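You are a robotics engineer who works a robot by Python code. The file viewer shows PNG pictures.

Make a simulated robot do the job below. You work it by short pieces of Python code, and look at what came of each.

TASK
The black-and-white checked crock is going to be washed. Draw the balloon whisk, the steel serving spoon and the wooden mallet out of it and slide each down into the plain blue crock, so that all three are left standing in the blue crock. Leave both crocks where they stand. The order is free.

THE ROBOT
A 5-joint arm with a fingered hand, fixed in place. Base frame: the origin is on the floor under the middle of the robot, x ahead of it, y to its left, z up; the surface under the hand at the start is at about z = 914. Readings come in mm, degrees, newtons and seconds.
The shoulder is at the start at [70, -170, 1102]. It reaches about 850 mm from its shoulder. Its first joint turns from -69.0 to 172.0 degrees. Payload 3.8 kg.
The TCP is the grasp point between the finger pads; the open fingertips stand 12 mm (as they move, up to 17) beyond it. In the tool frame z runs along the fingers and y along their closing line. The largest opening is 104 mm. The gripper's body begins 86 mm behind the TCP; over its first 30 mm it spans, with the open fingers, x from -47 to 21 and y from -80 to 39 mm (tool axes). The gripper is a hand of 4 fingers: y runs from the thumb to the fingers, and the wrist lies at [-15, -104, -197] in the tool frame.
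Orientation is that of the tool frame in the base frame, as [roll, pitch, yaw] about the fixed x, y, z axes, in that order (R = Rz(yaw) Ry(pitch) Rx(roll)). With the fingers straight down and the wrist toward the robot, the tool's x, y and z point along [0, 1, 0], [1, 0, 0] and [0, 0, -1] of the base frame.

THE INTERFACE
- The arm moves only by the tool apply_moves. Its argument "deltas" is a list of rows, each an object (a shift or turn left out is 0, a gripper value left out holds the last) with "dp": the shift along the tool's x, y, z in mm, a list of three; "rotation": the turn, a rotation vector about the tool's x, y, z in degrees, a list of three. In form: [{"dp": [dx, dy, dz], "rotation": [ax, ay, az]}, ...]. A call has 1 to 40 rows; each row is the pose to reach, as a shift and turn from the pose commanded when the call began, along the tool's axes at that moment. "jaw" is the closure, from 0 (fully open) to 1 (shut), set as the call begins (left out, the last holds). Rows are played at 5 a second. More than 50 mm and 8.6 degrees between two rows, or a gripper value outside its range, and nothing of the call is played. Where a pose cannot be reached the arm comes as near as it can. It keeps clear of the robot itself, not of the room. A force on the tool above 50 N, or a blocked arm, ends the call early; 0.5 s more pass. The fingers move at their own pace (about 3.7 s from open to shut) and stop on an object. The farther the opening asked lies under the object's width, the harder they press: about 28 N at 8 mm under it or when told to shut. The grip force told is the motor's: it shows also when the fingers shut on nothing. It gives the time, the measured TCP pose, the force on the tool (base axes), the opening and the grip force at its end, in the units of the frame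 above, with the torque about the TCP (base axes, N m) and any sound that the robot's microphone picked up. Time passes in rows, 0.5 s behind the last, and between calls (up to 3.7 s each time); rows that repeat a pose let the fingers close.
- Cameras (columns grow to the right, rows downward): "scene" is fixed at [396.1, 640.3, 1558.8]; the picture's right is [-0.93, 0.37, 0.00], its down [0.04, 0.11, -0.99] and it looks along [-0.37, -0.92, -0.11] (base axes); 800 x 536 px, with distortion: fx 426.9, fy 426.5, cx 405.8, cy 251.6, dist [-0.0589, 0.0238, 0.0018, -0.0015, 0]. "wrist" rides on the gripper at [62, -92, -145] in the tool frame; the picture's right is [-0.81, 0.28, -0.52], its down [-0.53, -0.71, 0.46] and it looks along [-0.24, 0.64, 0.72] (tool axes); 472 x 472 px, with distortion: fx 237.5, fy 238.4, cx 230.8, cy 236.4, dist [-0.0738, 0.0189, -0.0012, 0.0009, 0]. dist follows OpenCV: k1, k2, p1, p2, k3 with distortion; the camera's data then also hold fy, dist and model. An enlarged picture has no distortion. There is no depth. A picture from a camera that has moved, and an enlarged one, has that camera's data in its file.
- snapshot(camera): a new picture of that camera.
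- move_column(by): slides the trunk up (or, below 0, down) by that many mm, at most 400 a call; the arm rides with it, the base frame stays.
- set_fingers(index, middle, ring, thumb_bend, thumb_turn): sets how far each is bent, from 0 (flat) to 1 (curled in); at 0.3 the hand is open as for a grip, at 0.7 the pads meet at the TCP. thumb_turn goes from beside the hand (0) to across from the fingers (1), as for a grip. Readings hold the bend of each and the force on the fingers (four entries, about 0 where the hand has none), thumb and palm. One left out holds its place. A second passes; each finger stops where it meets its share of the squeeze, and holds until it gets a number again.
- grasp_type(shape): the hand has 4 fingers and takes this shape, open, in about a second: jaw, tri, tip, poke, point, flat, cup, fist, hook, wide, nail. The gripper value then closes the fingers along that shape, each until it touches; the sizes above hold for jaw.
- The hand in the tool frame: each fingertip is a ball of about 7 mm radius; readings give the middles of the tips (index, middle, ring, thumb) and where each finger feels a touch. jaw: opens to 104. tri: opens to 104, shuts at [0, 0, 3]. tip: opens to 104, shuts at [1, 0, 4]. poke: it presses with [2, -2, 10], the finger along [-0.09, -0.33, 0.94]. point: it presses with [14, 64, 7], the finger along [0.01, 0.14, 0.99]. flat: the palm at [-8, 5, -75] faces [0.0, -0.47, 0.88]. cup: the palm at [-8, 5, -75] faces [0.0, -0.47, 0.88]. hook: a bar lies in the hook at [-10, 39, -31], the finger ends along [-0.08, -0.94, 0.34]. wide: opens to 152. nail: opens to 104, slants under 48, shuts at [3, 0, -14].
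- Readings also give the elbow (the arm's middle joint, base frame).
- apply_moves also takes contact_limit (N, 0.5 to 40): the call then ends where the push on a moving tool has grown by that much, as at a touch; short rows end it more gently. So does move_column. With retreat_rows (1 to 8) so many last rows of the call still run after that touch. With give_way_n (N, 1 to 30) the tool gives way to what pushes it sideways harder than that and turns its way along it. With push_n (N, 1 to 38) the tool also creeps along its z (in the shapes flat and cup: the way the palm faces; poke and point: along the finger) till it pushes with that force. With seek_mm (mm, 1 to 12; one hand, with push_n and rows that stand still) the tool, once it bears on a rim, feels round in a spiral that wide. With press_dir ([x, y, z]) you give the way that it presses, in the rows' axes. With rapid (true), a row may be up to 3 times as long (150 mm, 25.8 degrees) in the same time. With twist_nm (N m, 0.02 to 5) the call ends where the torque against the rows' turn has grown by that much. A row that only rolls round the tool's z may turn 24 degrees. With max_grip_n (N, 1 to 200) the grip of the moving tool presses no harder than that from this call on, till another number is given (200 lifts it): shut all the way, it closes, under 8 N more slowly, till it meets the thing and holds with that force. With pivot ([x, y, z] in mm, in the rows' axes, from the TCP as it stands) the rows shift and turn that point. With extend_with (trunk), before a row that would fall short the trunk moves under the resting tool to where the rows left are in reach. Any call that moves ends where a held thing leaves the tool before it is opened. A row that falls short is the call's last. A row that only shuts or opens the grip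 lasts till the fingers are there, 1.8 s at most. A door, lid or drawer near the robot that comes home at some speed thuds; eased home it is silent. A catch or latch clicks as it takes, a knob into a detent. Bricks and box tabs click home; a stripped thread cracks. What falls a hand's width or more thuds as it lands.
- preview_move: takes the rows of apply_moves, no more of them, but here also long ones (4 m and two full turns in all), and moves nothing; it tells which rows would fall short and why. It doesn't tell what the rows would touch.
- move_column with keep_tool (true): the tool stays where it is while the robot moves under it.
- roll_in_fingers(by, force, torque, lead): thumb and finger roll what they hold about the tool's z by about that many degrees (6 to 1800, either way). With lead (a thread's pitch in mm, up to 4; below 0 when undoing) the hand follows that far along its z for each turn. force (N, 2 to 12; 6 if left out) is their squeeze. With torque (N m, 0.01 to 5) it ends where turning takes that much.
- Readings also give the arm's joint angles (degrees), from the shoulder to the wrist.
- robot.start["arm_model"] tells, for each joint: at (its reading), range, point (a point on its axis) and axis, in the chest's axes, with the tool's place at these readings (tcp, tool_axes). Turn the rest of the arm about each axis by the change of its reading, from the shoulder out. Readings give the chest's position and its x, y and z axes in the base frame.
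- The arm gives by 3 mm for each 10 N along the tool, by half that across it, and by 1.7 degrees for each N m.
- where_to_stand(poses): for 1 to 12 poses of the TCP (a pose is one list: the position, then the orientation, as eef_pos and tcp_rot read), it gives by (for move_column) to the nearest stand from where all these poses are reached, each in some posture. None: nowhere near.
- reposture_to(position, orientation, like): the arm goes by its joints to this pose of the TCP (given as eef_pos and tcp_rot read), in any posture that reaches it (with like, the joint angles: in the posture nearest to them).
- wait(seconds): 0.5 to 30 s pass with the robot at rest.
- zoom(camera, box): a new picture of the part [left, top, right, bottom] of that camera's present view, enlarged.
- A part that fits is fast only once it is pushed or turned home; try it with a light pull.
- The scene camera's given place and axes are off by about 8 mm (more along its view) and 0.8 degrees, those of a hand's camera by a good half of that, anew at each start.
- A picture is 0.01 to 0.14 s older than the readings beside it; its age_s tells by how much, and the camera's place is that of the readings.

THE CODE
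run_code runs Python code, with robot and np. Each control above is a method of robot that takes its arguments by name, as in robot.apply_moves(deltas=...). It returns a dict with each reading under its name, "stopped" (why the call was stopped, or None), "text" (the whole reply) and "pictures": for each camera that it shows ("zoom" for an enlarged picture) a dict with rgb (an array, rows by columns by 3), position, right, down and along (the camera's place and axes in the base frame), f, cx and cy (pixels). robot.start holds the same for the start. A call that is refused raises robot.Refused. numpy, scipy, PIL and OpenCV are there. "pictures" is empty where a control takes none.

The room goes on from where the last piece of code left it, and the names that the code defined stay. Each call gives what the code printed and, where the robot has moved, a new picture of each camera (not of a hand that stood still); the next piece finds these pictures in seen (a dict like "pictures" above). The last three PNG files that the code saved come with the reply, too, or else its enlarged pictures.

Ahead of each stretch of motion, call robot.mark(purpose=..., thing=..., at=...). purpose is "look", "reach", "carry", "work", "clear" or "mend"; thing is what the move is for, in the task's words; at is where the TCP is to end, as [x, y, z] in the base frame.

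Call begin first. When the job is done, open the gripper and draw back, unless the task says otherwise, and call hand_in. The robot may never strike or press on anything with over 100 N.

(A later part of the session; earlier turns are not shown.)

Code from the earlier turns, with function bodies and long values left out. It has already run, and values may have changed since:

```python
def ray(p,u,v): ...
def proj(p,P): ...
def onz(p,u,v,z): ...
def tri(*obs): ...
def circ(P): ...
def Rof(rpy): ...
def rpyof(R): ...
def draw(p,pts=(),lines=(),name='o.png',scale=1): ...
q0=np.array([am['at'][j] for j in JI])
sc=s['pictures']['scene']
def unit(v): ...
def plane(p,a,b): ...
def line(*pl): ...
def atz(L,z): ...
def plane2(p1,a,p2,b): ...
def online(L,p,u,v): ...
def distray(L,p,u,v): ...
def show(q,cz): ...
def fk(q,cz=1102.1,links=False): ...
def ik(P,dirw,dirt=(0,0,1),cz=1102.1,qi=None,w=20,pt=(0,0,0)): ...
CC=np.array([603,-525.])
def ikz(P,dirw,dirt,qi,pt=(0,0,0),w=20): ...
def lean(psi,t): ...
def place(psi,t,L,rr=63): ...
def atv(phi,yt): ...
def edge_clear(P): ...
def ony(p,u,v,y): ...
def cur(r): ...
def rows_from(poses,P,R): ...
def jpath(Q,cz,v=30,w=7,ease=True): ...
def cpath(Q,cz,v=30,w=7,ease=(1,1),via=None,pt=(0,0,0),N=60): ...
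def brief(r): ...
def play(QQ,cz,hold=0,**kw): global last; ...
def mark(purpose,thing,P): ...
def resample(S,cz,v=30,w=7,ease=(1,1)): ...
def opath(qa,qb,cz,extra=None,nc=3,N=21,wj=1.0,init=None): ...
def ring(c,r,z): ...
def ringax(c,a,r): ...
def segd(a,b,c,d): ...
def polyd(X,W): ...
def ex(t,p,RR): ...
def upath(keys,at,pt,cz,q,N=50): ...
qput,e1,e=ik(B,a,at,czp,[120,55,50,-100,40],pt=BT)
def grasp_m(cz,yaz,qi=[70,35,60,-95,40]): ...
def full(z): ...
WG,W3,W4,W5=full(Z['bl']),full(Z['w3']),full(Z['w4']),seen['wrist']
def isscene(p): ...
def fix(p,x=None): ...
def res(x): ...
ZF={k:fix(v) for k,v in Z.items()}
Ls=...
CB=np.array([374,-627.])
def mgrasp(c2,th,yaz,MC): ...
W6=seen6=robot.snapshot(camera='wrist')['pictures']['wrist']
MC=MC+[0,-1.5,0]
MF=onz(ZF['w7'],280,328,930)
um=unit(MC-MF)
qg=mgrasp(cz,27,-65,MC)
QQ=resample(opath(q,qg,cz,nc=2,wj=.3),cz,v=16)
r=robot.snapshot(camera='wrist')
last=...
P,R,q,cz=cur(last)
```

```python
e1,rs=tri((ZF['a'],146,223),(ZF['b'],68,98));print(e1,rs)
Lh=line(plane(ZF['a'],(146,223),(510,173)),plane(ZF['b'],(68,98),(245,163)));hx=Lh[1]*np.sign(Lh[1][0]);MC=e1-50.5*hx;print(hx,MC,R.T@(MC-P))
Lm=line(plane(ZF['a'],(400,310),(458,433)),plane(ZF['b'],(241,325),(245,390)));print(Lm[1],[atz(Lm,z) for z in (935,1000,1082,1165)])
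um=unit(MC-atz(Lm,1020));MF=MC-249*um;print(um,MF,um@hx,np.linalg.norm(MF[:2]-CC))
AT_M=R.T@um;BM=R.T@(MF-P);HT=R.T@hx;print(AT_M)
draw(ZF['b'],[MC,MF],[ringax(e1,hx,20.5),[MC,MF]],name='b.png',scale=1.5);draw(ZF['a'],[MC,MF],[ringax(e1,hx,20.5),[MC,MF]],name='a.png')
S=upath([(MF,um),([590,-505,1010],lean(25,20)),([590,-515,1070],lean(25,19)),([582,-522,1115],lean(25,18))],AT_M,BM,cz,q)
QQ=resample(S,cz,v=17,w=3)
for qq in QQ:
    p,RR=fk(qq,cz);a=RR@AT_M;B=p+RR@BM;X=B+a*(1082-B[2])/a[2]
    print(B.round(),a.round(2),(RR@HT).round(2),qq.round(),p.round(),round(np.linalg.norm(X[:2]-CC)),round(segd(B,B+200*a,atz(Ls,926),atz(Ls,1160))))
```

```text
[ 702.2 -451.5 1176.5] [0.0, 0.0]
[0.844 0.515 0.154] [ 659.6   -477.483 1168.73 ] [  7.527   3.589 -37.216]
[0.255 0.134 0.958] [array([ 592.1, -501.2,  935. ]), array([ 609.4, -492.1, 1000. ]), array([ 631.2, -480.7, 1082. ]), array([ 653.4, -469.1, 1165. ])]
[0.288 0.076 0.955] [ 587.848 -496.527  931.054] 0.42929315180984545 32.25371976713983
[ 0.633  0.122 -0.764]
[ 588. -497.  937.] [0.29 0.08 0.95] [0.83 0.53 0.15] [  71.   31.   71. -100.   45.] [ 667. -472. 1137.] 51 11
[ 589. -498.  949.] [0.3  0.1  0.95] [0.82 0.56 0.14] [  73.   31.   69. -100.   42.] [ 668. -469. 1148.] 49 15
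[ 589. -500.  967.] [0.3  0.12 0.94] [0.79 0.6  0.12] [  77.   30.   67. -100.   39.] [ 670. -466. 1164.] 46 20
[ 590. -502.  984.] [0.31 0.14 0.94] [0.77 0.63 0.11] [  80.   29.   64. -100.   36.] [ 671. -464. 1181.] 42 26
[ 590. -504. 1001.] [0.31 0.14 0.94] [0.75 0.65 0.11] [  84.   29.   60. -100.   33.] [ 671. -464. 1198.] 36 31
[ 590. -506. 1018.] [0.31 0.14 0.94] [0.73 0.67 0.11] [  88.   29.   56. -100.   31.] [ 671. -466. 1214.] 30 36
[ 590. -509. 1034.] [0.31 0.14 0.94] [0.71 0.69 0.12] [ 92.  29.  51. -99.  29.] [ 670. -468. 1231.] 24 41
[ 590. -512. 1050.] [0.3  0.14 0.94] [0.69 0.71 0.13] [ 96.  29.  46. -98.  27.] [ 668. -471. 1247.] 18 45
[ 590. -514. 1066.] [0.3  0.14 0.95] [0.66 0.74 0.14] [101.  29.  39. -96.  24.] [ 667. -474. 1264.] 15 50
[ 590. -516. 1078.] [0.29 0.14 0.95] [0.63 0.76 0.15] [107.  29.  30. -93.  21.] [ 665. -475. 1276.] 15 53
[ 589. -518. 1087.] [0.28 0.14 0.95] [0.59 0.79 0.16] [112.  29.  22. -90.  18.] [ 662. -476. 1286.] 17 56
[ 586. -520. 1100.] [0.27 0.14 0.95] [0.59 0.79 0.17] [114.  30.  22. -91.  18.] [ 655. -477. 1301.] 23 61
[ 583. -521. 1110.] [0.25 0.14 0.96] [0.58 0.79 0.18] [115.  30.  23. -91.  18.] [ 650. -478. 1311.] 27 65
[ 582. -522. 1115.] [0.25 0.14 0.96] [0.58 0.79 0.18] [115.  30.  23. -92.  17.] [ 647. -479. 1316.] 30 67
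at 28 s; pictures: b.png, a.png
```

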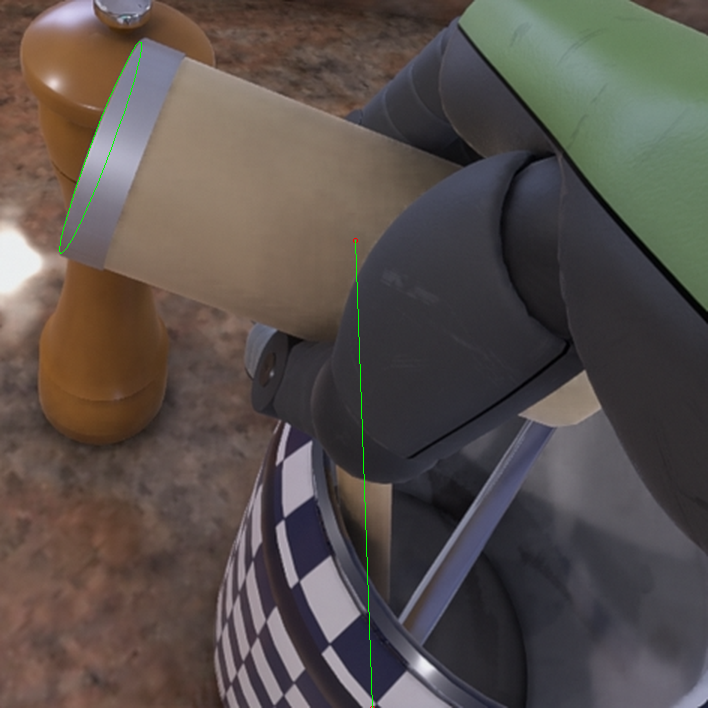

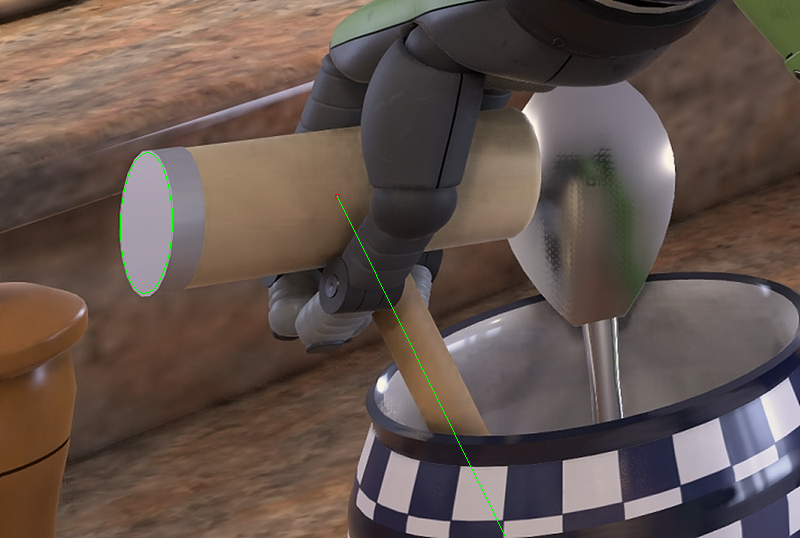

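```python
um=unit([.26,.115,.958]);MF=np.array([590,-500,931.]);AT_M=R.T@um;BM=R.T@(MF-P)
S=upath([(MF,um),([592,-508,1010],lean(24,16)),([590,-517,1070],lean(26,15.5)),([582,-524,1115],lean(30,15))],AT_M,BM,cz,q)
QQ=resample(S,cz,v=17,w=3);dm=[]
for qq in QQ:
    p,RR=fk(qq,cz);a=RR@AT_M;B=p+RR@BM;X=B+a*(1082-B[2])/a[2];dm.append(np.linalg.norm(X[:2]-CC))
    print(B.round(),a.round(2),(RR@HT).round(2),qq.round(),p.round(),round(dm[-1]),round(segd(B,B+200*a,atz(Ls,926),atz(Ls,1160))))
for psi in range(-90,61,15):
    a=lean(psi,41);B=np.r_[CB-57*unit(a[:2]),932];out=[]
    for c3 in range(900,1300,50):
        out.append(min((lambda r:r[1]+r[2])(ik(B,a,AT_M,c3,qi,pt=BM)) for qi in ([120,50,25,-100,10],[75,50,60,-105,60])))
    print(psi,np.round(out))
```

```text
[ 590. -500.  937.] [0.26 0.11 0.96] [0.84 0.52 0.15] [  71.   31.   71. -100.   45.] [ 666. -474. 1137.] 50 7
[ 591. -501.  949.] [0.26 0.11 0.96] [0.83 0.53 0.16] [  74.   31.   69. -100.   44.] [ 666. -475. 1149.] 46 11
[ 591. -503.  965.] [0.26 0.11 0.96] [0.82 0.55 0.16] [  77.   31.   67. -100.   42.] [ 667. -476. 1166.] 41 17
[ 592. -505.  982.] [0.26 0.11 0.96] [0.81 0.56 0.16] [  80.   31.   64. -100.   40.] [ 666. -478. 1183.] 35 22
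[ 592. -507.  999.] [0.25 0.11 0.96] [0.8  0.58 0.17] [  83.   31.   61. -100.   38.] [ 666. -479. 1199.] 30 27
[ 592. -509. 1015.] [0.25 0.11 0.96] [0.78 0.6  0.17] [  87.   31.   57. -100.   36.] [ 665. -481. 1216.] 25 33
[ 592. -511. 1032.] [0.25 0.11 0.96] [0.76 0.62 0.17] [ 91.  30.  53. -99.  34.] [ 664. -482. 1233.] 20 38
[ 591. -514. 1049.] [0.25 0.11 0.96] [0.74 0.65 0.18] [ 95.  30.  48. -98.  31.] [ 663. -484. 1250.] 16 43
[ 590. -516. 1065.] [0.24 0.12 0.96] [0.71 0.68 0.18] [100.  30.  42. -97.  28.] [ 661. -485. 1267.] 14 48
[ 589. -518. 1080.] [0.24 0.12 0.96] [0.68 0.71 0.19] [105.  30.  34. -95.  25.] [ 659. -486. 1281.] 15 52
[ 588. -520. 1088.] [0.24 0.12 0.96] [0.64 0.74 0.19] [110.  30.  26. -92.  22.] [ 657. -486. 1289.] 17 55
[ 586. -522. 1100.] [0.22 0.13 0.97] [0.62 0.76 0.2 ] [114.  30.  23. -91.  20.] [ 651. -485. 1302.] 22 59
[ 583. -523. 1110.] [0.21 0.13 0.97] [0.61 0.77 0.2 ] [115.  31.  23. -91.  19.] [ 646. -485. 1313.] 26 63
[ 582. -524. 1115.] [0.2  0.14 0.97] [0.6  0.77 0.2 ] [115.  31.  23. -92.  19.] [ 644. -485. 1318.] 28 65
-90 [15.  9.  4.  0.  0.  1.  1.  0.]
-75 [23. 16. 10.  5.  1.  0.  0.  0.]
-60 [30. 22. 15.  9.  4.  0.  0.  0.]
-45 [38. 29. 19. 11.  5.  1.  0.  0.]
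-30 [46. 35. 23. 11.  5.  0.  0.  0.]
-15 [52. 41. 27. 11.  3.  0.  0.  0.]
0 [55. 44. 29. 12.  0.  1.  0.  0.]
15 [53. 43. 29. 13.  0.  5.  0.  0.]
30 [48. 39. 27. 14.  3.  7.  0.  0.]
45 [41. 33. 24. 15.  9.  0.  0.  0.]
60 [33. 28. 22. 17.  0.  0.  0.  0.]
at 28 s; pictures: none, as the robot has not moved
```

```python
mark('carry','wooden mallet',[470,-600,1100])
play(QQ,cz)
ZF['a']=fix(robot.zoom(camera='scene',box=[60,275,250,410])['pictures']['zoom'])
ZF['b']=fix(robot.zoom(camera='wrist',box=[140,185,400,445])['pictures']['zoom'])
P,R,q,cz=cur(last)
draw(ZF['a'],[P+R@BM],name='a.png');draw(ZF['b'],[P+R@BM],name='b.png',scale=2)
```

```text
{'time': 31.8, 'stopped': None, 'eef_pos': [643.4, -487.3, 1318.1], 'tcp_rot': [178.5, -25.3, 46.5], 'wrist_force': [-0.5, 0.0, -1.7], 'ft_torque': [0.0, 0.0, 0.02], 'opening': 10.9, 'grip_force': 0.9, 'bend': [0.67, 0.68, 0.67, 0.64, 1.0], 'finger forces': [1.2, 0.0, 0.0, 0.1, 1.5, 0.1], 'fingertips': [[5.8, 9.8, 4.4], [-11.6, 9.5, 3.3], [-26.8, 11.5, -0.2], [0.0, -16.6, 2.8]], 'joint angles': [115.6, 30.7, 0.0, 22.7, 0.0, -91.5, 19.2], 'chest position': [1.7, -1.3, 1159.2]}
  > touch: [[7.8, 18.2, -27.7], -, -, [1.9, -21.1, -30.7]]
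  > joints allow a turn about the tool's z of: [0.0, 0.0]
err [-0.1 -1.9 -0.1] [-0.   0.2  0.3] model [ 0.4 -0.3 -0.5] [ 0.  -0.1  0. ]
at 32 s; pictures: scene, wrist, a.png, b.png
```

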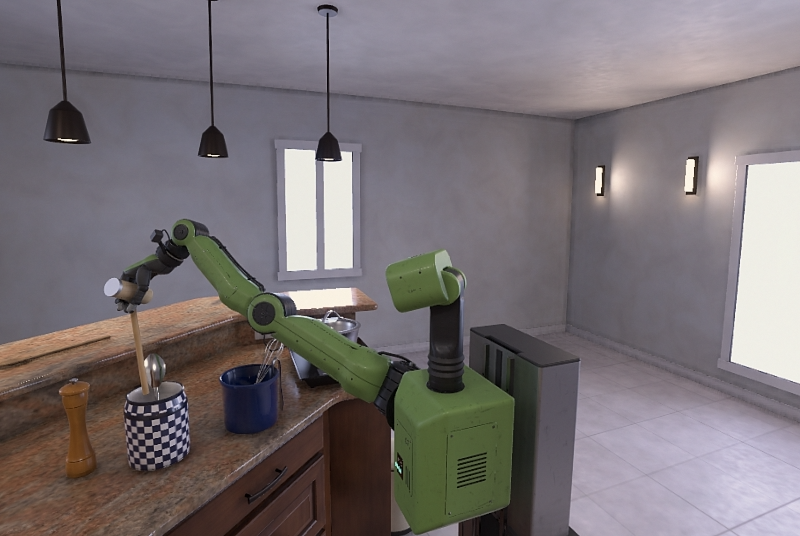

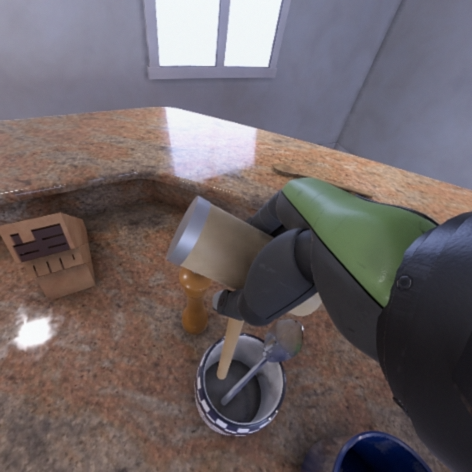

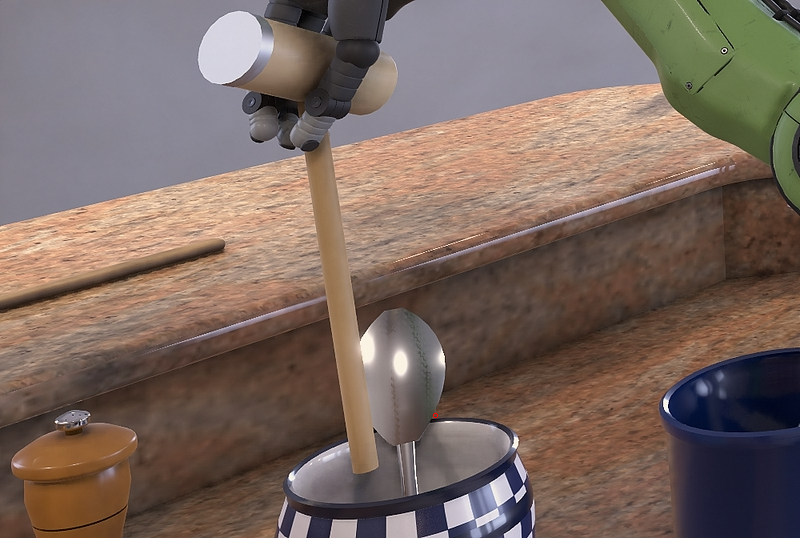

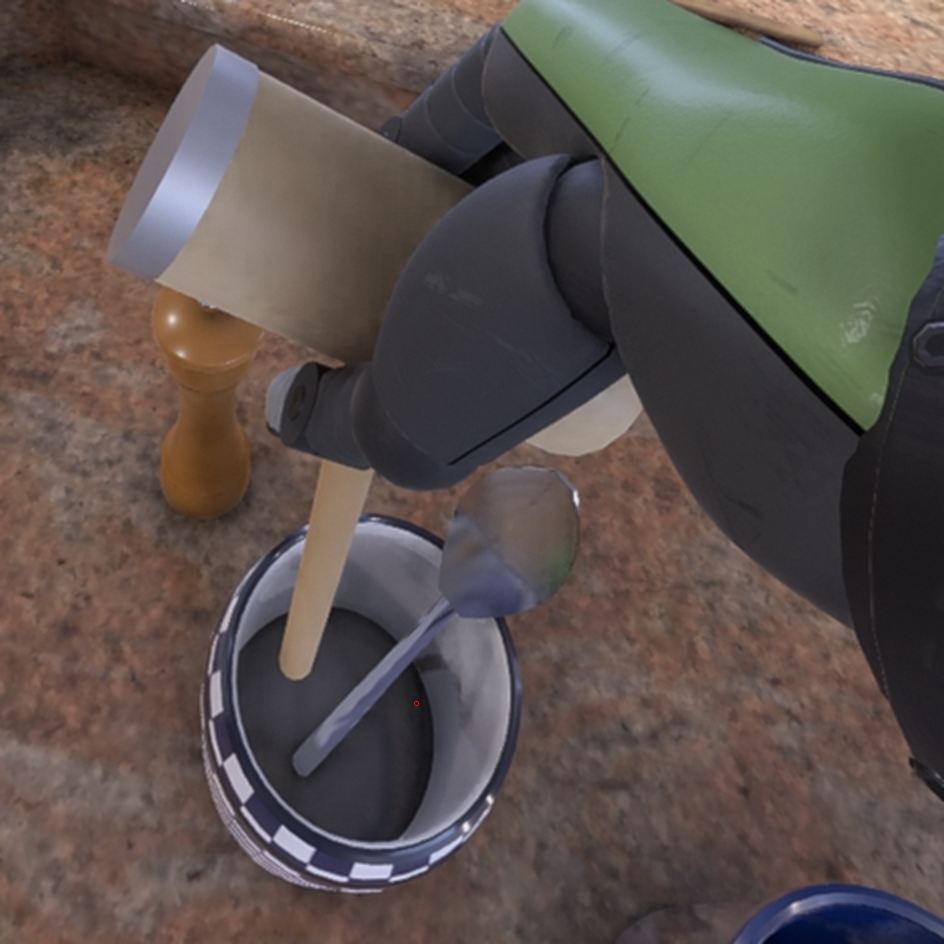

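```python
ZF['w8']=ZF['b'];ZF['s8']=ZF['a']
MF,rs=tri((ZF['a'],365,469),(ZF['b'],148,333));e1,rs2=tri((ZF['a'],229,48),(ZF['b'],82,77))
Lm=line(plane(ZF['a'],(365,469),(319,160)),plane(ZF['b'],(148,333),(173,236)))
Lh=line(plane(ZF['a'],(229,48),(372,82)),plane(ZF['b'],(82,77),(290,185)));hx=Lh[1]*np.sign(Lh[1][0]);MC=e1-50.5*hx
print(MF,rs,e1,rs2,Lm[1],hx,MC,np.linalg.norm(MC-MF))
print('tool: foot',R.T@(MF-P),'up',R.T@Lm[1],'head',R.T@(MC-P),R.T@hx)
for d in (190,200,210,220): print(R.T@(MF+d*Lm[1]-P))
print('spoon foot',onz(ZF['b'],149,385,926))
```

```text
[ 615.9 -491.1 1099. ] [0.2, 0.2] [ 663.8 -458.5 1372.2] [0.3, 0.3] [ 0.074 -0.008  0.997] [0.575 0.719 0.39 ] [ 634.752 -494.81  1352.502] 254.22888129917575
tool: foot [-113.24   -22.269  188.298] up [ 0.467  0.083 -0.881] head [  4.395  -0.161 -35.991] [ 0.996 -0.079  0.037]
[-24.575  -6.588  20.988]
[-19.908  -5.763  12.183]
[-15.242  -4.937   3.377]
[-10.575  -4.112  -5.429]
spoon foot [ 590.809 -499.109  926.   ]
at 32 s; pictures: none, as the robot has not moved
```

```python
qe=QQ[-1]
play([qe],cz,hold=3,jaw=1.0,max_grip_n=18)
ZF['a']=fix(robot.zoom(camera='scene',box=[60,265,250,400])['pictures']['zoom'])
ZF['b']=fix(robot.zoom(camera='wrist',box=[140,185,400,445])['pictures']['zoom'])
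P,R,q,cz=cur(last)
draw(ZF['a'],[MF],name='a.png');draw(ZF['b'],[MF],name='b.png',scale=2)
```

```text
{'time': 32.9, 'stopped': None, 'eef_pos': [644.1, -485.0, 1318.7], 'tcp_rot': [178.7, -25.3, 46.5], 'wrist_force': [-0.1, 0.4, -2.1], 'ft_torque': [0.01, -0.01, 0.01], 'opening': 9.9, 'grip_force': 17.7, 'bend': [0.71, 0.71, 0.7, 0.65, 1.0], 'finger forces': [15.5, 2.2, 2.1, 0.1, 19.4, 0.0], 'fingertips': [[6.3, 6.1, 2.5], [-10.9, 5.1, 2.0], [-28.2, 6.8, -0.9], [-1.2, -9.5, 1.1]], 'joint angles': [115.3, 30.5, 0.0, 23.1, 0.0, -91.8, 19.4], 'chest position': [1.6, -1.2, 1159.2]}
  > mean force: [-0.04, 0.07, -1.23]
  > touch: [[9.0, 21.6, -39.4], [-13.6, -0.2, 0.3], [-32.8, 26.1, -41.3], [2.0, -18.4, -30.5]]
  > joints allow a turn about the tool's z of: [0.0, 0.0]
err [0.6 0.4 0.5] [0.2 0.2 0.3] model [ 0.2 -0.1  0.9] [ 0.1 -0.  -0. ]
at 33 s; pictures: scene, wrist, a.png, b.png
```

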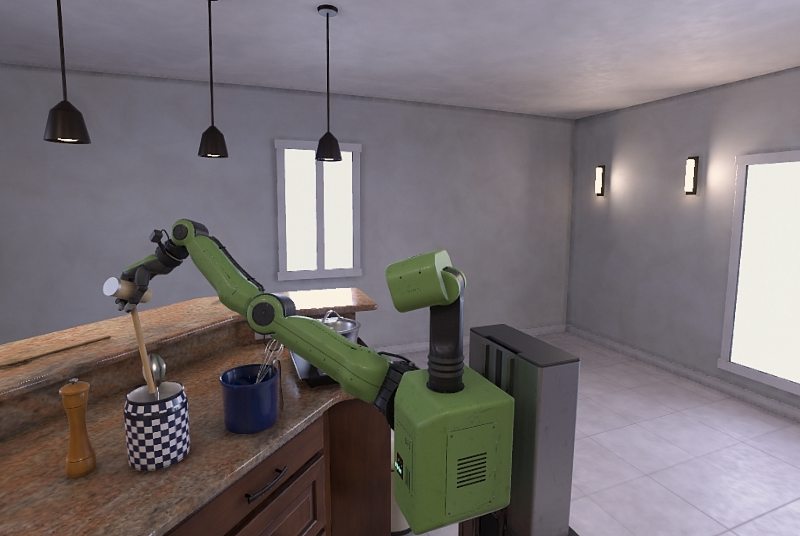

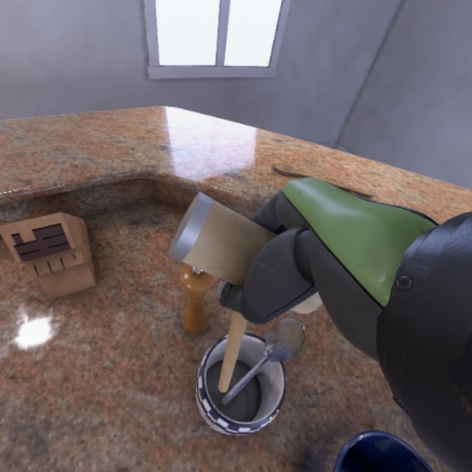

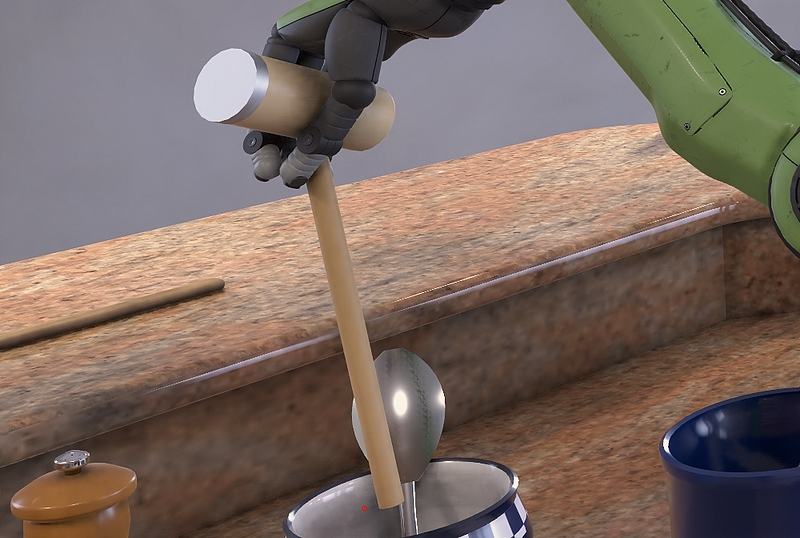

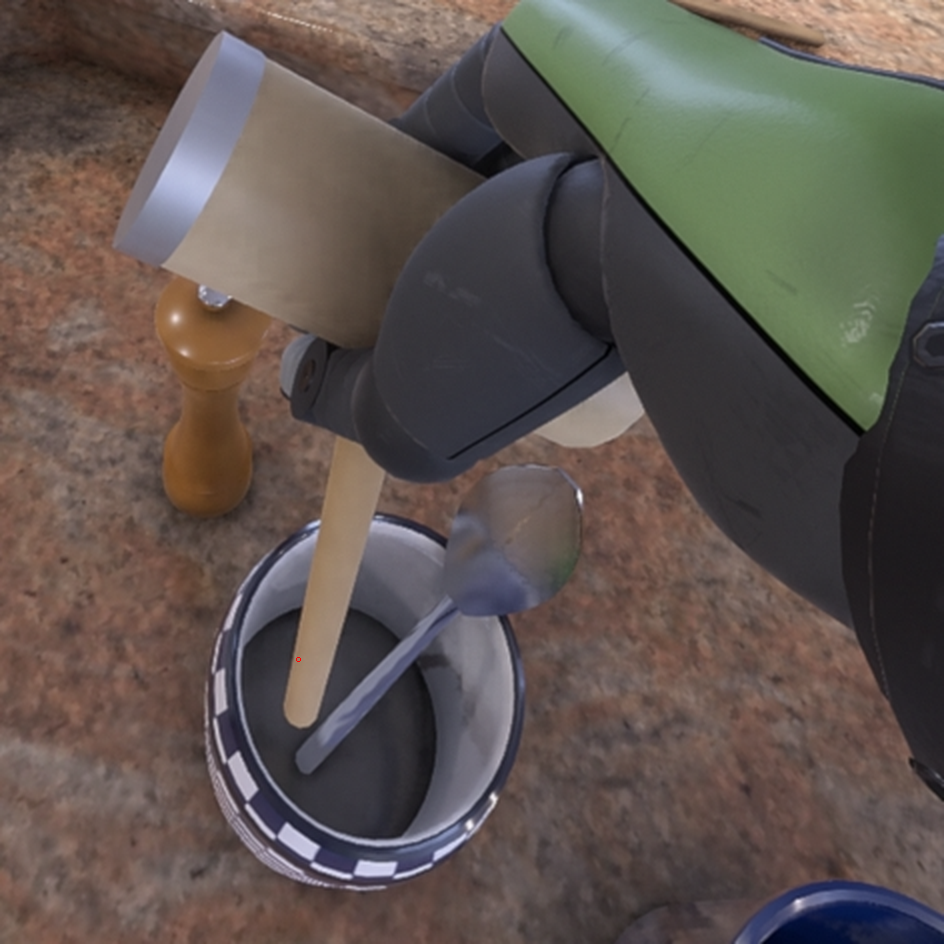

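```python
MF,rs=tri((ZF['a'],391,503),(ZF['b'],150,357));e1,rs2=tri((ZF['a'],225,85),(ZF['b'],85,70))
Lm=line(plane(ZF['a'],(391,503),(320,190)),plane(ZF['b'],(150,357),(179,238)))
Lh=line(plane(ZF['a'],(225,85),(369,119)),plane(ZF['b'],(85,70),(293,180)));hx=Lh[1]*np.sign(Lh[1][0]);MC=e1-50.5*hx
print(MF,rs,e1,rs2,Lm[1],hx,MC,np.linalg.norm(MC-MF))
BM=R.T@(MF-P);AT_M=R.T@Lm[1];HC=R.T@(MC-P);HT=R.T@hx;print(BM,AT_M,HC,HT)
W5f=fix(W5);W6f=fix(W6)
WH=np.array([353.3,-640.7,1024.9]);WB=onz(W5f,191,430,931);print(WB,onz(W6f,220,425,931),np.linalg.norm(WH-WB),tri((W6f,326,370),(fix(sc),276,338)))
WA=unit(WH-WB);WTOP=WB+284*WA
def rimgap(B,a,C=CB,r=78,z=1057,L=230):
    X=B+np.linspace(0,L,150)[:,None]*a;return np.hypot(np.linalg.norm(X[:,:2]-C,axis=1)-r,X[:,2]-z).min()-3
from scipy.optimize import brentq
for pf in (105,115,125):
    B=np.r_[CB+59*np.array([np.cos(np.radians(pf)),np.sin(np.radians(pf))]),931]
    for psi in range(pf-180,pf-145,5):
        t=brentq(lambda t:rimgap(B,lean(psi,t))-8.5,25,44.5) if rimgap(B,lean(psi,44.5))<8.5 else 44.5
        a=lean(psi,t);d=segd(B,B+200*a,WB,WH)
        if d>17:
            qq,e1_,e=ik(B,a,AT_M,cz,[75,50,50,-100,50],pt=BM)
            print(pf,psi,round(t,1),round(d,1),round(e+e1_),show(qq,cz),(B+254*a).round(),(fk(qq)[1]@HT).round(2));break
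```

```text
[ 599.  -482.2 1104.1] [1.0, 1.0] [ 664.8 -458.  1373.3] [0.4, 0.4] [ 0.147 -0.05   0.988] [0.579 0.717 0.388] [ 635.554 -494.196 1353.684] 252.5316018694373
[-117.942  -38.753  180.784] [ 0.48   0.161 -0.862] [  3.602   0.97  -36.98 ] [ 0.996 -0.074  0.04 ]
[ 420.966 -580.159  931.   ] [ 421.973 -580.655  931.   ] 130.61800363800498 (array([ 282.7, -711.1, 1139.3]), [4.9, 4.9])
at 33 s; pictures: none, as the robot has not moved
```

```python
for pf in (75,85,95,105,115,125,135):
    B=np.r_[CB+59*np.array([np.cos(np.radians(pf)),np.sin(np.radians(pf))]),931]
    out=[]
    for psi in range(pf-210,pf-135,10):
        t=brentq(lambda t:rimgap(B,lean(psi,t))-8.5,15,next(t for t in np.arange(20,55,.5) if rimgap(B,lean(psi,t))<8.5))
        a=lean(psi,t);n=unit(np.cross(a,WA));n=n*np.sign(n[2])
        out.append(f"{psi}:{t:.0f}/{segd(B,B+200*a,WB,WTOP)*np.sign(n@(B-WB)):.0f}")
    print(pf,*out)
```

```text
75 -135:40/22 -125:42/-4 -115:43/-7 -105:44/-6 -95:43/-3 -85:42/-1 -75:40/3 -65:38/7
85 -125:40/7 -115:42/-7 -105:43/-8 -95:44/-6 -85:43/-3 -75:42/1 -65:40/6 -55:38/11
95 -115:40/-5 -105:42/-9 -95:43/-9 -85:44/-6 -75:43/-2 -65:42/3 -55:40/8 -45:38/14
105 -105:40/-9 -95:42/-11 -85:43/-9 -75:44/-6 -65:43/-2 -55:42/4 -45:40/10 -35:38/17
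115 -95:40/-12 -85:42/-12 -75:43/-10 -65:44/-6 -55:43/-1 -45:42/6 -35:40/13 -25:38/20
125 -85:40/-15 -75:42/-14 -65:43/-11 -55:44/-6 -45:43/-2 -35:42/7 -25:40/15 -15:38/23
135 -75:40/-17 -65:42/-16 -55:43/-12 -45:44/-6 -35:43/1 -25:42/9 -15:40/17 -5:38/26
at 33 s; pictures: none, as the robot has not moved
```

```python
pf=106;Bf=np.r_[CB+58*np.array([np.cos(np.radians(pf)),np.sin(np.radians(pf))]),931];af=lean(-31,36.5)
print(rimgap(Bf,af),segd(Bf,Bf+200*af,WB,WTOP))
Bpre=Bf+[0,0,14]
qf,_,e=ik(Bpre,af,AT_M,cz,[75,50,50,-100,50],pt=BM);print(e,show(qf,cz),(fk(qf)[1]@HT).round(2))
Bent=np.array([385,-596,1058.])
for psi,t in ((-31,15),(-31,22),(-31,28),(-31,33),(-10,25)):
    qq,_,e=ik(Bent,lean(psi,t),AT_M,cz,qf,pt=BM);print(psi,t,round(e),show(qq,cz))
```

```text
8.714501193836812 18.6449581607139
0.0 q [  85.   51.   44. -112.   26.] yaz -74 y [ 0.26 -0.91 -0.31] z [-0.    0.32 -0.95] elbow [ 285. -433. 1170.] wrist [ 442. -608. 1332.] [0.94 0.33 0.07]
-31 15 5 q [ 104.   51.   47. -113.   17.] yaz -63 y [ 0.46 -0.88 -0.15] z [ 0.24  0.28 -0.93] elbow [ 268. -435. 1241.] wrist [ 353. -603. 1454.]
-31 22 1 q [ 113.   51.   33. -110.    8.] yaz -52 y [ 0.61 -0.77 -0.18] z [ 0.18  0.36 -0.91] elbow [ 257. -432. 1270.] wrist [ 355. -627. 1453.]
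-31 28 7 q [ 112.   50.   34. -110.    8.] yaz -51 y [ 0.61 -0.77 -0.18] z [ 0.17  0.35 -0.92] elbow [ 259. -431. 1270.] wrist [ 358. -625. 1453.]
-31 33 12 q [ 112.   50.   34. -110.    7.] yaz -51 y [ 0.62 -0.76 -0.18] z [ 0.16  0.35 -0.92] elbow [ 261. -430. 1269.] wrist [ 361. -623. 1453.]
-10 25 1 q [ 110.   47.   36. -113.    2.] yaz -44 y [ 0.7  -0.69 -0.18] z [ 0.06  0.31 -0.95] elbow [ 277. -418. 1265.] wrist [ 388. -600. 1455.]
at 33 s; pictures: none, as the robot has not moved
```

```python
Wb=np.array([MF,[560,-497,1118],[470,-552,1115],[405,-590,1085],[380,-594,1040],[366,-583,990],Bpre])
def ex(t,p,RR):
    B=p+RR@BM;return 2.5*polyd(B,Wb)
S=opath(q,qf,cz,extra=ex,nc=5,N=31,wj=.8)
QQ=resample(S,cz,v=18,w=3)
for qq in QQ:
    p,RR,pts=fk(qq,cz,1);a=RR@AT_M;B=p+RR@BM
    print(B.round(),a.round(2),qq.round(),p.round(),'chk',round(rimgap(B,a,CC,61,1079)),'blue',round(rimgap(B,a)),'whisk',round(segd(B,B+200*a,WB,WTOP)),'spoon',round(segd(B,B+250*a,atz(Ls,1090),atz(Ls,1160))))
print(robot.preview_move(deltas=rows_from([fk(x,cz) for x in QQ],P,R))['text'])
```

```text
[ 593. -484. 1106.] [ 0.15 -0.05  0.99] [116.  31.  24. -93.  19.] [ 639. -487. 1320.] chk 30 blue 187 whisk 264 spoon 96
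[ 581. -488. 1111.] [ 0.16 -0.05  0.99] [116.  32.  25. -95.  18.] [ 628. -492. 1325.] chk 33 blue 176 whisk 257 spoon 96
[ 562. -497. 1115.] [ 0.17 -0.05  0.98] [116.  33.  26. -97.  17.] [ 612. -499. 1328.] chk 35 blue 158 whisk 245 spoon 96
[ 542. -508. 1117.] [ 0.19 -0.04  0.98] [ 116.   34.   28. -100.   14.] [ 597. -507. 1330.] chk 35 blue 139 whisk 231 spoon 100
[ 522. -520. 1118.] [ 0.21 -0.02  0.98] [ 116.   35.   30. -103.   12.] [ 581. -516. 1329.] chk 41 blue 118 whisk 214 spoon 108
[ 502. -532. 1117.] [ 0.23 -0.    0.97] [ 116.   36.   31. -105.    9.] [ 565. -524. 1326.] chk 52 blue 98 whisk 196 spoon 119
[ 482. -544. 1114.] [0.26 0.01 0.97] [ 116.   38.   32. -107.    6.] [ 551. -533. 1322.] chk 68 blue 79 whisk 178 spoon 133
[ 463. -556. 1110.] [0.28 0.02 0.96] [ 116.   39.   33. -109.    4.] [ 537. -542. 1317.] chk 85 blue 61 whisk 159 spoon 144
[ 446. -567. 1105.] [0.3  0.02 0.95] [ 116.   40.   33. -110.    1.] [ 524. -552. 1309.] chk 102 blue 47 whisk 140 spoon 153
[ 429. -577. 1097.] [0.33 0.03 0.94] [ 115.   42.   33. -111.   -0.] [ 512. -562. 1299.] chk 117 blue 37 whisk 122 spoon 161
[ 414. -585. 1088.] [0.35 0.02 0.94] [ 114.   43.   34. -112.   -1.] [ 503. -571. 1288.] chk 129 blue 33 whisk 103 spoon 166
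[ 402. -590. 1076.] [0.38 0.   0.92] [ 112.   44.   35. -113.   -1.] [ 497. -580. 1274.] chk 136 blue 34 whisk 86 spoon 168
[ 393. -593. 1064.] [ 0.41 -0.02  0.91] [ 110.   46.   36. -113.    0.] [ 493. -588. 1259.] chk 139 blue 36 whisk 72 spoon 166
[ 386. -593. 1052.] [ 0.43 -0.04  0.9 ] [ 107.   46.   38. -113.    2.] [ 491. -594. 1244.] chk 139 blue 38 whisk 61 spoon 163
[ 381. -593. 1041.] [ 0.44 -0.07  0.89] [ 105.   47.   39. -113.    4.] [ 491. -600. 1231.] chk 138 blue 38 whisk 52 spoon 158
[ 377. -592. 1031.] [ 0.46 -0.09  0.88] [ 102.   48.   40. -113.    6.] [ 490. -605. 1218.] chk 136 blue 38 whisk 45 spoon 153
[ 374. -590. 1020.] [ 0.47 -0.12  0.87] [ 100.   48.   41. -113.    9.] [ 490. -609. 1205.] chk 133 blue 36 whisk 40 spoon 147
[ 371. -588. 1010.] [ 0.48 -0.15  0.86] [  98.   49.   41. -113.   11.] [ 489. -613. 1193.] chk 131 blue 35 whisk 37 spoon 142
[ 369. -585.  999.] [ 0.49 -0.17  0.85] [  96.   49.   42. -113.   13.] [ 489. -617. 1180.] chk 128 blue 33 whisk 35 spoon 138
[ 366. -583.  989.] [ 0.5  -0.2   0.84] [  93.   49.   43. -113.   16.] [ 488. -621. 1167.] chk 125 blue 30 whisk 35 spoon 134
[ 364. -580.  978.] [ 0.5  -0.23  0.83] [  91.   50.   43. -113.   18.] [ 487. -625. 1154.] chk 123 blue 28 whisk 33 spoon 133
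[ 362. -577.  968.] [ 0.51 -0.25  0.82] [  89.   50.   43. -112.   21.] [ 486. -629. 1141.] chk 121 blue 24 whisk 31 spoon 133
[ 360. -574.  957.] [ 0.51 -0.28  0.81] [  87.   51.   44. -112.   23.] [ 485. -632. 1128.] chk 119 blue 20 whisk 28 spoon 134
[ 359. -572.  949.] [ 0.51 -0.3   0.81] [  86.   51.   44. -112.   25.] [ 483. -635. 1118.] chk 118 blue 17 whisk 26 spoon 136
[ 358. -571.  945.] [ 0.51 -0.31  0.8 ] [  85.   51.   44. -112.   26.] [ 483. -636. 1113.] chk 118 blue 16 whisk 25 spoon 137
would fall short: row 5 (row 5: the arm is stretched; short by 10.0 mm and 1.0 degrees; another posture of the arm reaches the last pose; with extend_with the robot looks for a place from which the rows are in reach)
fingertips at the last pose, as now bent (base frame): [[491.0, -641.0, 1109.0], [474.0, -644.0, 1107.0], [458.0, -651.0, 1108.0], [481.0, -629.0, 1114.0]]
at 33 s; pictures: scene, wrist
```

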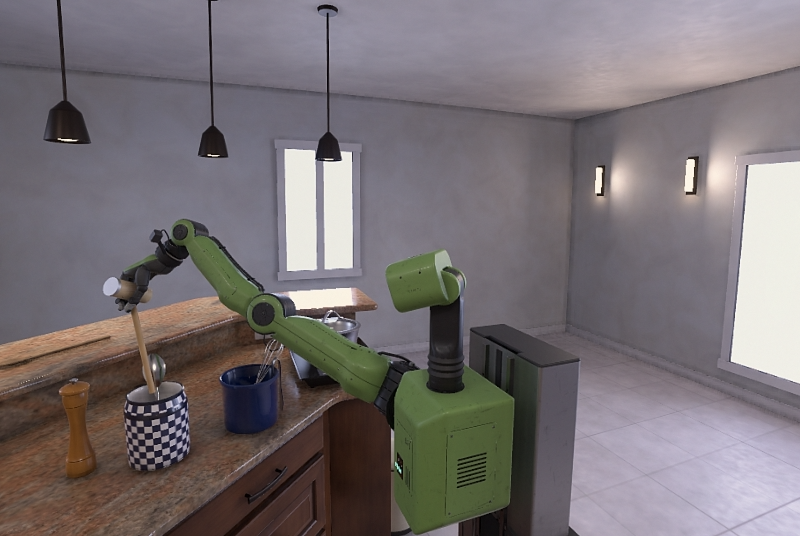

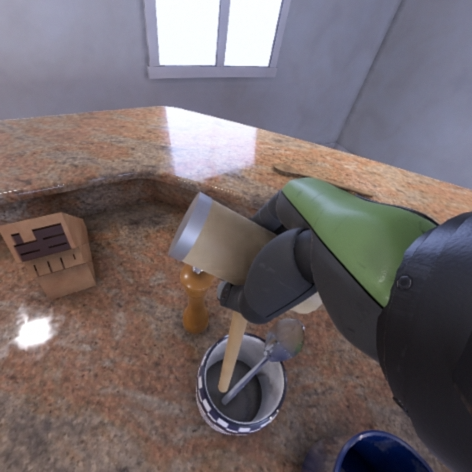

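```python
def pv(QQ,cz_=None):
    P,R,q,c=cur(last);return robot.preview_move(deltas=rows_from([fk(x,c if cz_ is None else cz_) for x in QQ],P,R))['text'].split('\n')[0]
for n in (3,4,5,6,8): print(n,pv(QQ[:n]))
for i in (4,5,6): print('single',i,pv(QQ[i:i+1]))
for v in (15,22,25): print(v,pv(resample(S,cz,v=v,w=3.5)))
```

```text
3 every row is in reach
4 every row is in reach
5 would fall short: row 5 (row 5: the arm is stretched; short by 10.0 mm and 1.0 degrees; no clear posture reaches the last pose from here; with extend_with the robot looks for a place from which the rows are in reach)
6 would fall short: row 5 (row 5: the arm is stretched; short by 10.0 mm and 1.0 degrees; no clear posture reaches the last pose from here; with extend_with the robot looks for a place from which the rows are in reach)
8 would fall short: row 5 (row 5: the arm is stretched; short by 10.0 mm and 1.0 degrees; no clear posture reaches the last pose from here; it does with the tool turned by [-15.0, -1.0, -3.0] degrees about the base axes; with extend_with the robot looks for a place from which the rows are in reach)
single 4 would fall short: row 1 (row 1: the arm is stretched; short by 48.0 mm and 3.0 degrees; no clear posture reaches the last pose from here; with extend_with the robot looks for a place from which the rows are in reach)
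single 5 would fall short: row 1 (row 1: the arm is stretched; short by 78.0 mm and 5.0 degrees; no clear posture reaches the last pose from here; with extend_with the robot looks for a place from which the rows are in reach)
single 6 would fall short: row 1 (row 1: the arm is stretched; short by 94.0 mm and 8.0 degrees; no clear posture reaches the last pose from here; with extend_with the robot looks for a place from which the rows are in reach)
15 would fall short: row 5 (row 5: the arm is stretched; short by 9.0 mm and 1.0 degrees; another posture of the arm reaches the last pose; with extend_with the robot looks for a place from which the rows are in reach)
22 would fall short: row 5, 7 (row 5: the arm is stretched; short by 12.0 mm and 1.0 degrees; another posture of the arm reaches the last pose; with extend_with the robot looks for a place from which the rows are in reach)
25 would fall short: row 5, 7 (row 5: the arm is stretched; short by 14.0 mm and 1.0 degrees; another posture of the arm reaches the last pose; with extend_with the robot looks for a place from which the rows are in reach)
at 33 s; pictures: scene, wrist
```

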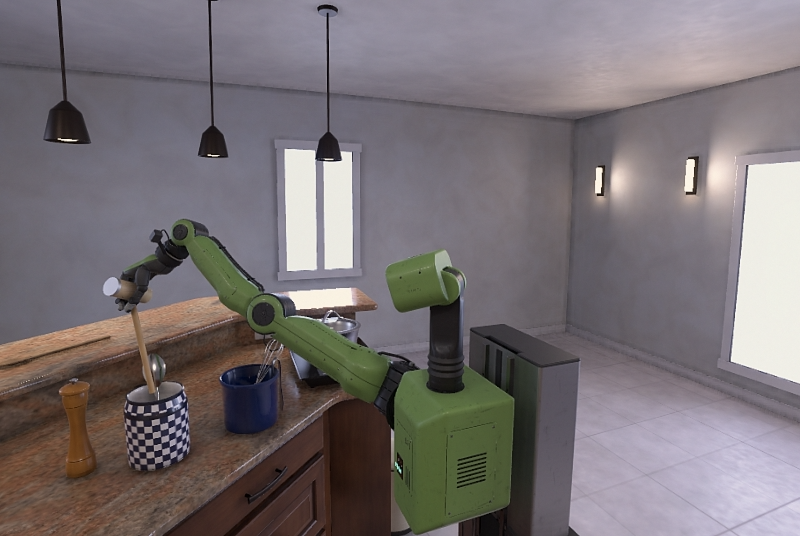

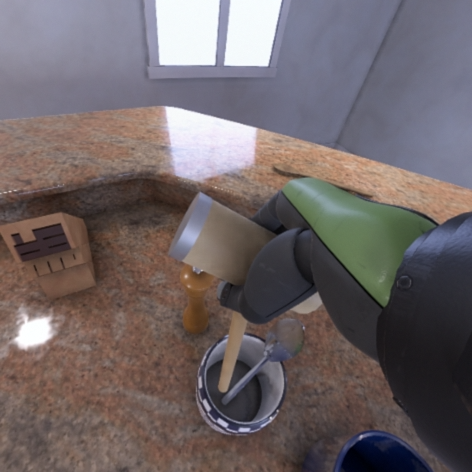

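```python
def sing(q):
    p,R=fk(q);J=[]
    for i in range(5):
        d=np.zeros(5);d[i]=.01;p2,R2=fk(q+d);J.append(np.r_[(p2-p)/300,(R.T@R2[:,2])[:2]]/np.radians(.01))
    return np.linalg.det(np.array(J))
print([round(sing(x),2) for x in QQ], sing(q0), sing(qput))
SH=np.array([70,-169.4,cz])
def ex(t,p,RR):
    B=p+RR@BM;dw=np.linalg.norm(p+RR@[-15,-104,-197]-SH)
    return np.r_[2.5*polyd(B,Wb),2*max(0,dw-np.interp(t,[0,.25,1],[618,570,590]))]
S=opath(q,qf,cz,extra=ex,nc=5,N=31,wj=.8)
QQ=resample(S,cz,v=18,w=3)
for qq in QQ:
    p,RR,pts=fk(qq,cz,1);a=RR@AT_M;B=p+RR@BM
    print(B.round(),a.round(2),qq.round(),p.round(),'chk',round(rimgap(B,a,CC,61,1079)),'blue',round(rimgap(B,a)),'whisk',round(segd(B,B+200*a,WB,WTOP)),'spoon',round(segd(B,B+250*a,atz(Ls,1090),atz(Ls,1160))),round(sing(qq),2))
print(pv(QQ))
```

```text
[np.float64(0.33), np.float64(0.35), np.float64(0.37), np.float64(0.4), np.float64(0.41), np.float64(0.41), np.float64(0.4), np.float64(0.38), np.float64(0.36), np.float64(0.35), np.float64(0.34), np.float64(0.35), np.float64(0.37), np.float64(0.39), np.float64(0.42), np.float64(0.45), np.float64(0.47), np.float64(0.5), np.float64(0.52), np.float64(0.54), np.float64(0.55), np.float64(0.57), np.float64(0.59), np.float64(0.6), np.float64(0.6)] -0.01387370494280075 0.6081136486902504
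[ 596. -484. 1105.] [ 0.14 -0.05  0.99] [114.  31.  26. -94.  20.] [ 640. -487. 1320.] chk 30 blue 189 whisk 265 spoon 96 0.39
[ 588. -486. 1109.] [ 0.14 -0.06  0.99] [112.  31.  32. -97.  22.] [ 631. -491. 1324.] chk 33 blue 183 whisk 262 spoon 96 0.51
[ 577. -490. 1113.] [ 0.12 -0.06  0.99] [ 109.   32.   40. -101.   24.] [ 618. -497. 1328.] chk 35 blue 173 whisk 256 spoon 96 0.64
[ 566. -495. 1115.] [ 0.11 -0.07  0.99] [ 106.   33.   47. -104.   26.] [ 604. -503. 1331.] chk 35 blue 163 whisk 249 spoon 96 0.74
[ 555. -501. 1116.] [ 0.09 -0.07  0.99] [ 104.   35.   52. -107.   27.] [ 589. -510. 1332.] chk 35 blue 151 whisk 240 spoon 98 0.8
[ 543. -507. 1117.] [ 0.07 -0.07  0.99] [ 102.   36.   57. -110.   29.] [ 574. -519. 1333.] chk 35 blue 139 whisk 231 spoon 100 0.84
[ 531. -515. 1117.] [ 0.06 -0.09  0.99] [ 101.   38.   60. -111.   30.] [ 559. -529. 1334.] chk 37 blue 127 whisk 221 spoon 103 0.85
[ 520. -521. 1117.] [ 0.05 -0.11  0.99] [ 101.   39.   61. -112.   31.] [ 546. -541. 1334.] chk 41 blue 116 whisk 212 spoon 109 0.85
[ 509. -528. 1118.] [ 0.04 -0.13  0.99] [ 102.   41.   61. -113.   32.] [ 533. -554. 1334.] chk 48 blue 105 whisk 203 spoon 115 0.83
[ 497. -535. 1117.] [ 0.04 -0.16  0.99] [ 103.   43.   60. -113.   32.] [ 521. -567. 1333.] chk 56 blue 93 whisk 192 spoon 123 0.81
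[ 484. -543. 1115.] [ 0.05 -0.18  0.98] [ 104.   44.   58. -113.   32.] [ 510. -580. 1330.] chk 66 blue 81 whisk 180 spoon 132 0.79
[ 471. -552. 1112.] [ 0.06 -0.19  0.98] [ 105.   46.   56. -113.   31.] [ 498. -593. 1326.] chk 78 blue 67 whisk 166 spoon 142 0.77
[ 455. -563. 1107.] [ 0.07 -0.2   0.98] [ 105.   47.   55. -113.   29.] [ 486. -605. 1320.] chk 93 blue 53 whisk 150 spoon 155 0.74
[ 439. -573. 1101.] [ 0.1  -0.21  0.97] [ 106.   49.   54. -113.   27.] [ 475. -617. 1312.] chk 109 blue 41 whisk 131 spoon 170 0.71
[ 423. -583. 1091.] [ 0.13 -0.21  0.97] [ 106.   50.   52. -113.   25.] [ 466. -627. 1302.] chk 126 blue 33 whisk 111 spoon 183 0.68
[ 408. -591. 1079.] [ 0.16 -0.22  0.96] [ 105.   51.   51. -113.   24.] [ 459. -636. 1288.] chk 141 blue 33 whisk 91 spoon 192 0.66
[ 397. -595. 1065.] [ 0.2  -0.22  0.95] [ 103.   52.   50. -113.   23.] [ 456. -641. 1271.] chk 151 blue 36 whisk 73 spoon 196 0.64
[ 388. -596. 1051.] [ 0.24 -0.23  0.94] [ 101.   53.   50. -113.   23.] [ 456. -645. 1254.] chk 156 blue 41 whisk 59 spoon 196 0.63
[ 382. -595. 1037.] [ 0.28 -0.24  0.93] [  99.   53.   49. -113.   23.] [ 458. -646. 1236.] chk 157 blue 45 whisk 48 spoon 192 0.62
[ 378. -593. 1023.] [ 0.31 -0.26  0.91] [  97.   53.   49. -113.   24.] [ 461. -647. 1218.] chk 155 blue 46 whisk 39 spoon 185 0.62
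[ 374. -590. 1009.] [ 0.35 -0.27  0.9 ] [  94.   53.   48. -113.   24.] [ 464. -647. 1201.] chk 152 blue 46 whisk 34 spoon 177 0.62
[ 370. -587.  996.] [ 0.38 -0.28  0.88] [  92.   53.   48. -113.   25.] [ 468. -646. 1183.] chk 147 blue 44 whisk 32 spoon 168 0.62
[ 367. -584.  983.] [ 0.41 -0.29  0.86] [  90.   52.   47. -113.   26.] [ 471. -644. 1166.] chk 141 blue 39 whisk 30 spoon 158 0.62
[ 364. -580.  970.] [ 0.44 -0.29  0.85] [  88.   52.   46. -113.   26.] [ 475. -642. 1148.] chk 135 blue 33 whisk 29 spoon 150 0.61
[ 361. -576.  958.] [ 0.48 -0.3   0.83] [  86.   52.   45. -112.   26.] [ 479. -639. 1131.] chk 127 blue 25 whisk 27 spoon 143 0.61
[ 359. -573.  949.] [ 0.5  -0.3   0.81] [  85.   51.   44. -112.   26.] [ 481. -637. 1119.] chk 121 blue 19 whisk 26 spoon 139 0.6
[ 358. -571.  945.] [ 0.51 -0.31  0.8 ] [  85.   51.   44. -112.   26.] [ 483. -636. 1113.] chk 118 blue 16 whisk 25 spoon 137 0.6
every row is in reach
at 33 s; pictures: scene, wrist
```

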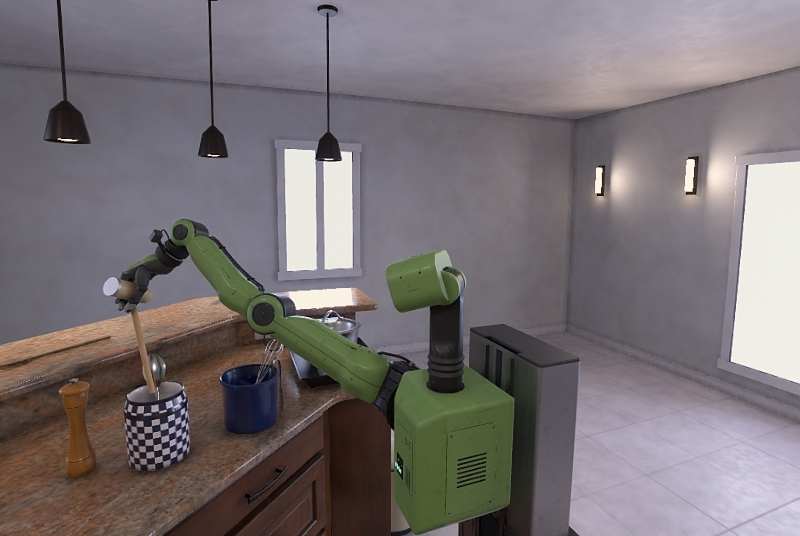

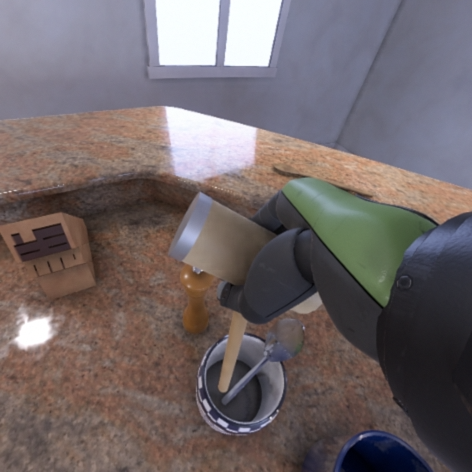

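```python
Bz=np.array([(fk(x,cz)[0]+fk(x,cz)[1]@BM)[2] for x in S]);k=int(np.argmax(Bz<995))
QQ=resample(S[:k+1],cz,v=21,w=3.5);t_=pv(QQ);print(t_)
if 'every' in t_:
    mark('carry','wooden mallet',fk(qf,cz)[0]-[0,0,14])
    play(QQ,cz)
    P,R,q,cz=cur(last)
    ZF['a']=fix(robot.zoom(camera='scene',box=[130,300,320,435])['pictures']['zoom'])
    ZF['b']=fix(robot.zoom(camera='wrist',box=[110,185,397,472])['pictures']['zoom'])
    L=[[P+R@BM,P+R@(BM+250*AT_M)],ring(CB,75,1060),ring(CB,70,926),[WB,WTOP]]
    draw(ZF['a'],[P+R@BM],L,name='a.png');draw(ZF['b'],[P+R@BM,Bf],L,name='b.png',scale=2)
```

```text
every row is in reach
{'time': 37.6, 'stopped': None, 'eef_pos': [468.9, -647.7, 1180.9], 'tcp_rot': [-166.1, -12.0, 14.7], 'wrist_force': [0.8, 0.8, -1.9], 'ft_torque': [0.02, 0.03, 0.01], 'opening': 9.8, 'grip_force': 17.8, 'bend': [0.71, 0.72, 0.71, 0.65, 1.0], 'finger forces': [15.0, 2.3, 1.3, 0.0, 17.2, 0.1], 'fingertips': [[6.3, 6.1, 2.5], [-9.9, 4.0, 0.7], [-26.8, 5.5, -1.7], [-1.2, -9.5, 1.1]], 'joint angles': [92.1, 52.7, 0.0, 47.2, 0.0, -112.6, 24.6], 'chest position': [1.5, -1.3, 1159.3]}
  > touch: [[7.6, 21.0, -38.8], [-13.2, -0.5, -1.2], [-31.8, 25.1, -43.3], [0.2, -19.2, -31.2]]
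  > joints allow a turn about the tool's z of: [0.0, 0.0]
err [ 0.5 -2.1  0.4] [-0.1 -0.  -0.4] model [-0.1 -0.6  0.4] [0.  0.  0.1]
at 38 s; pictures: scene, wrist, a.png, b.png
```

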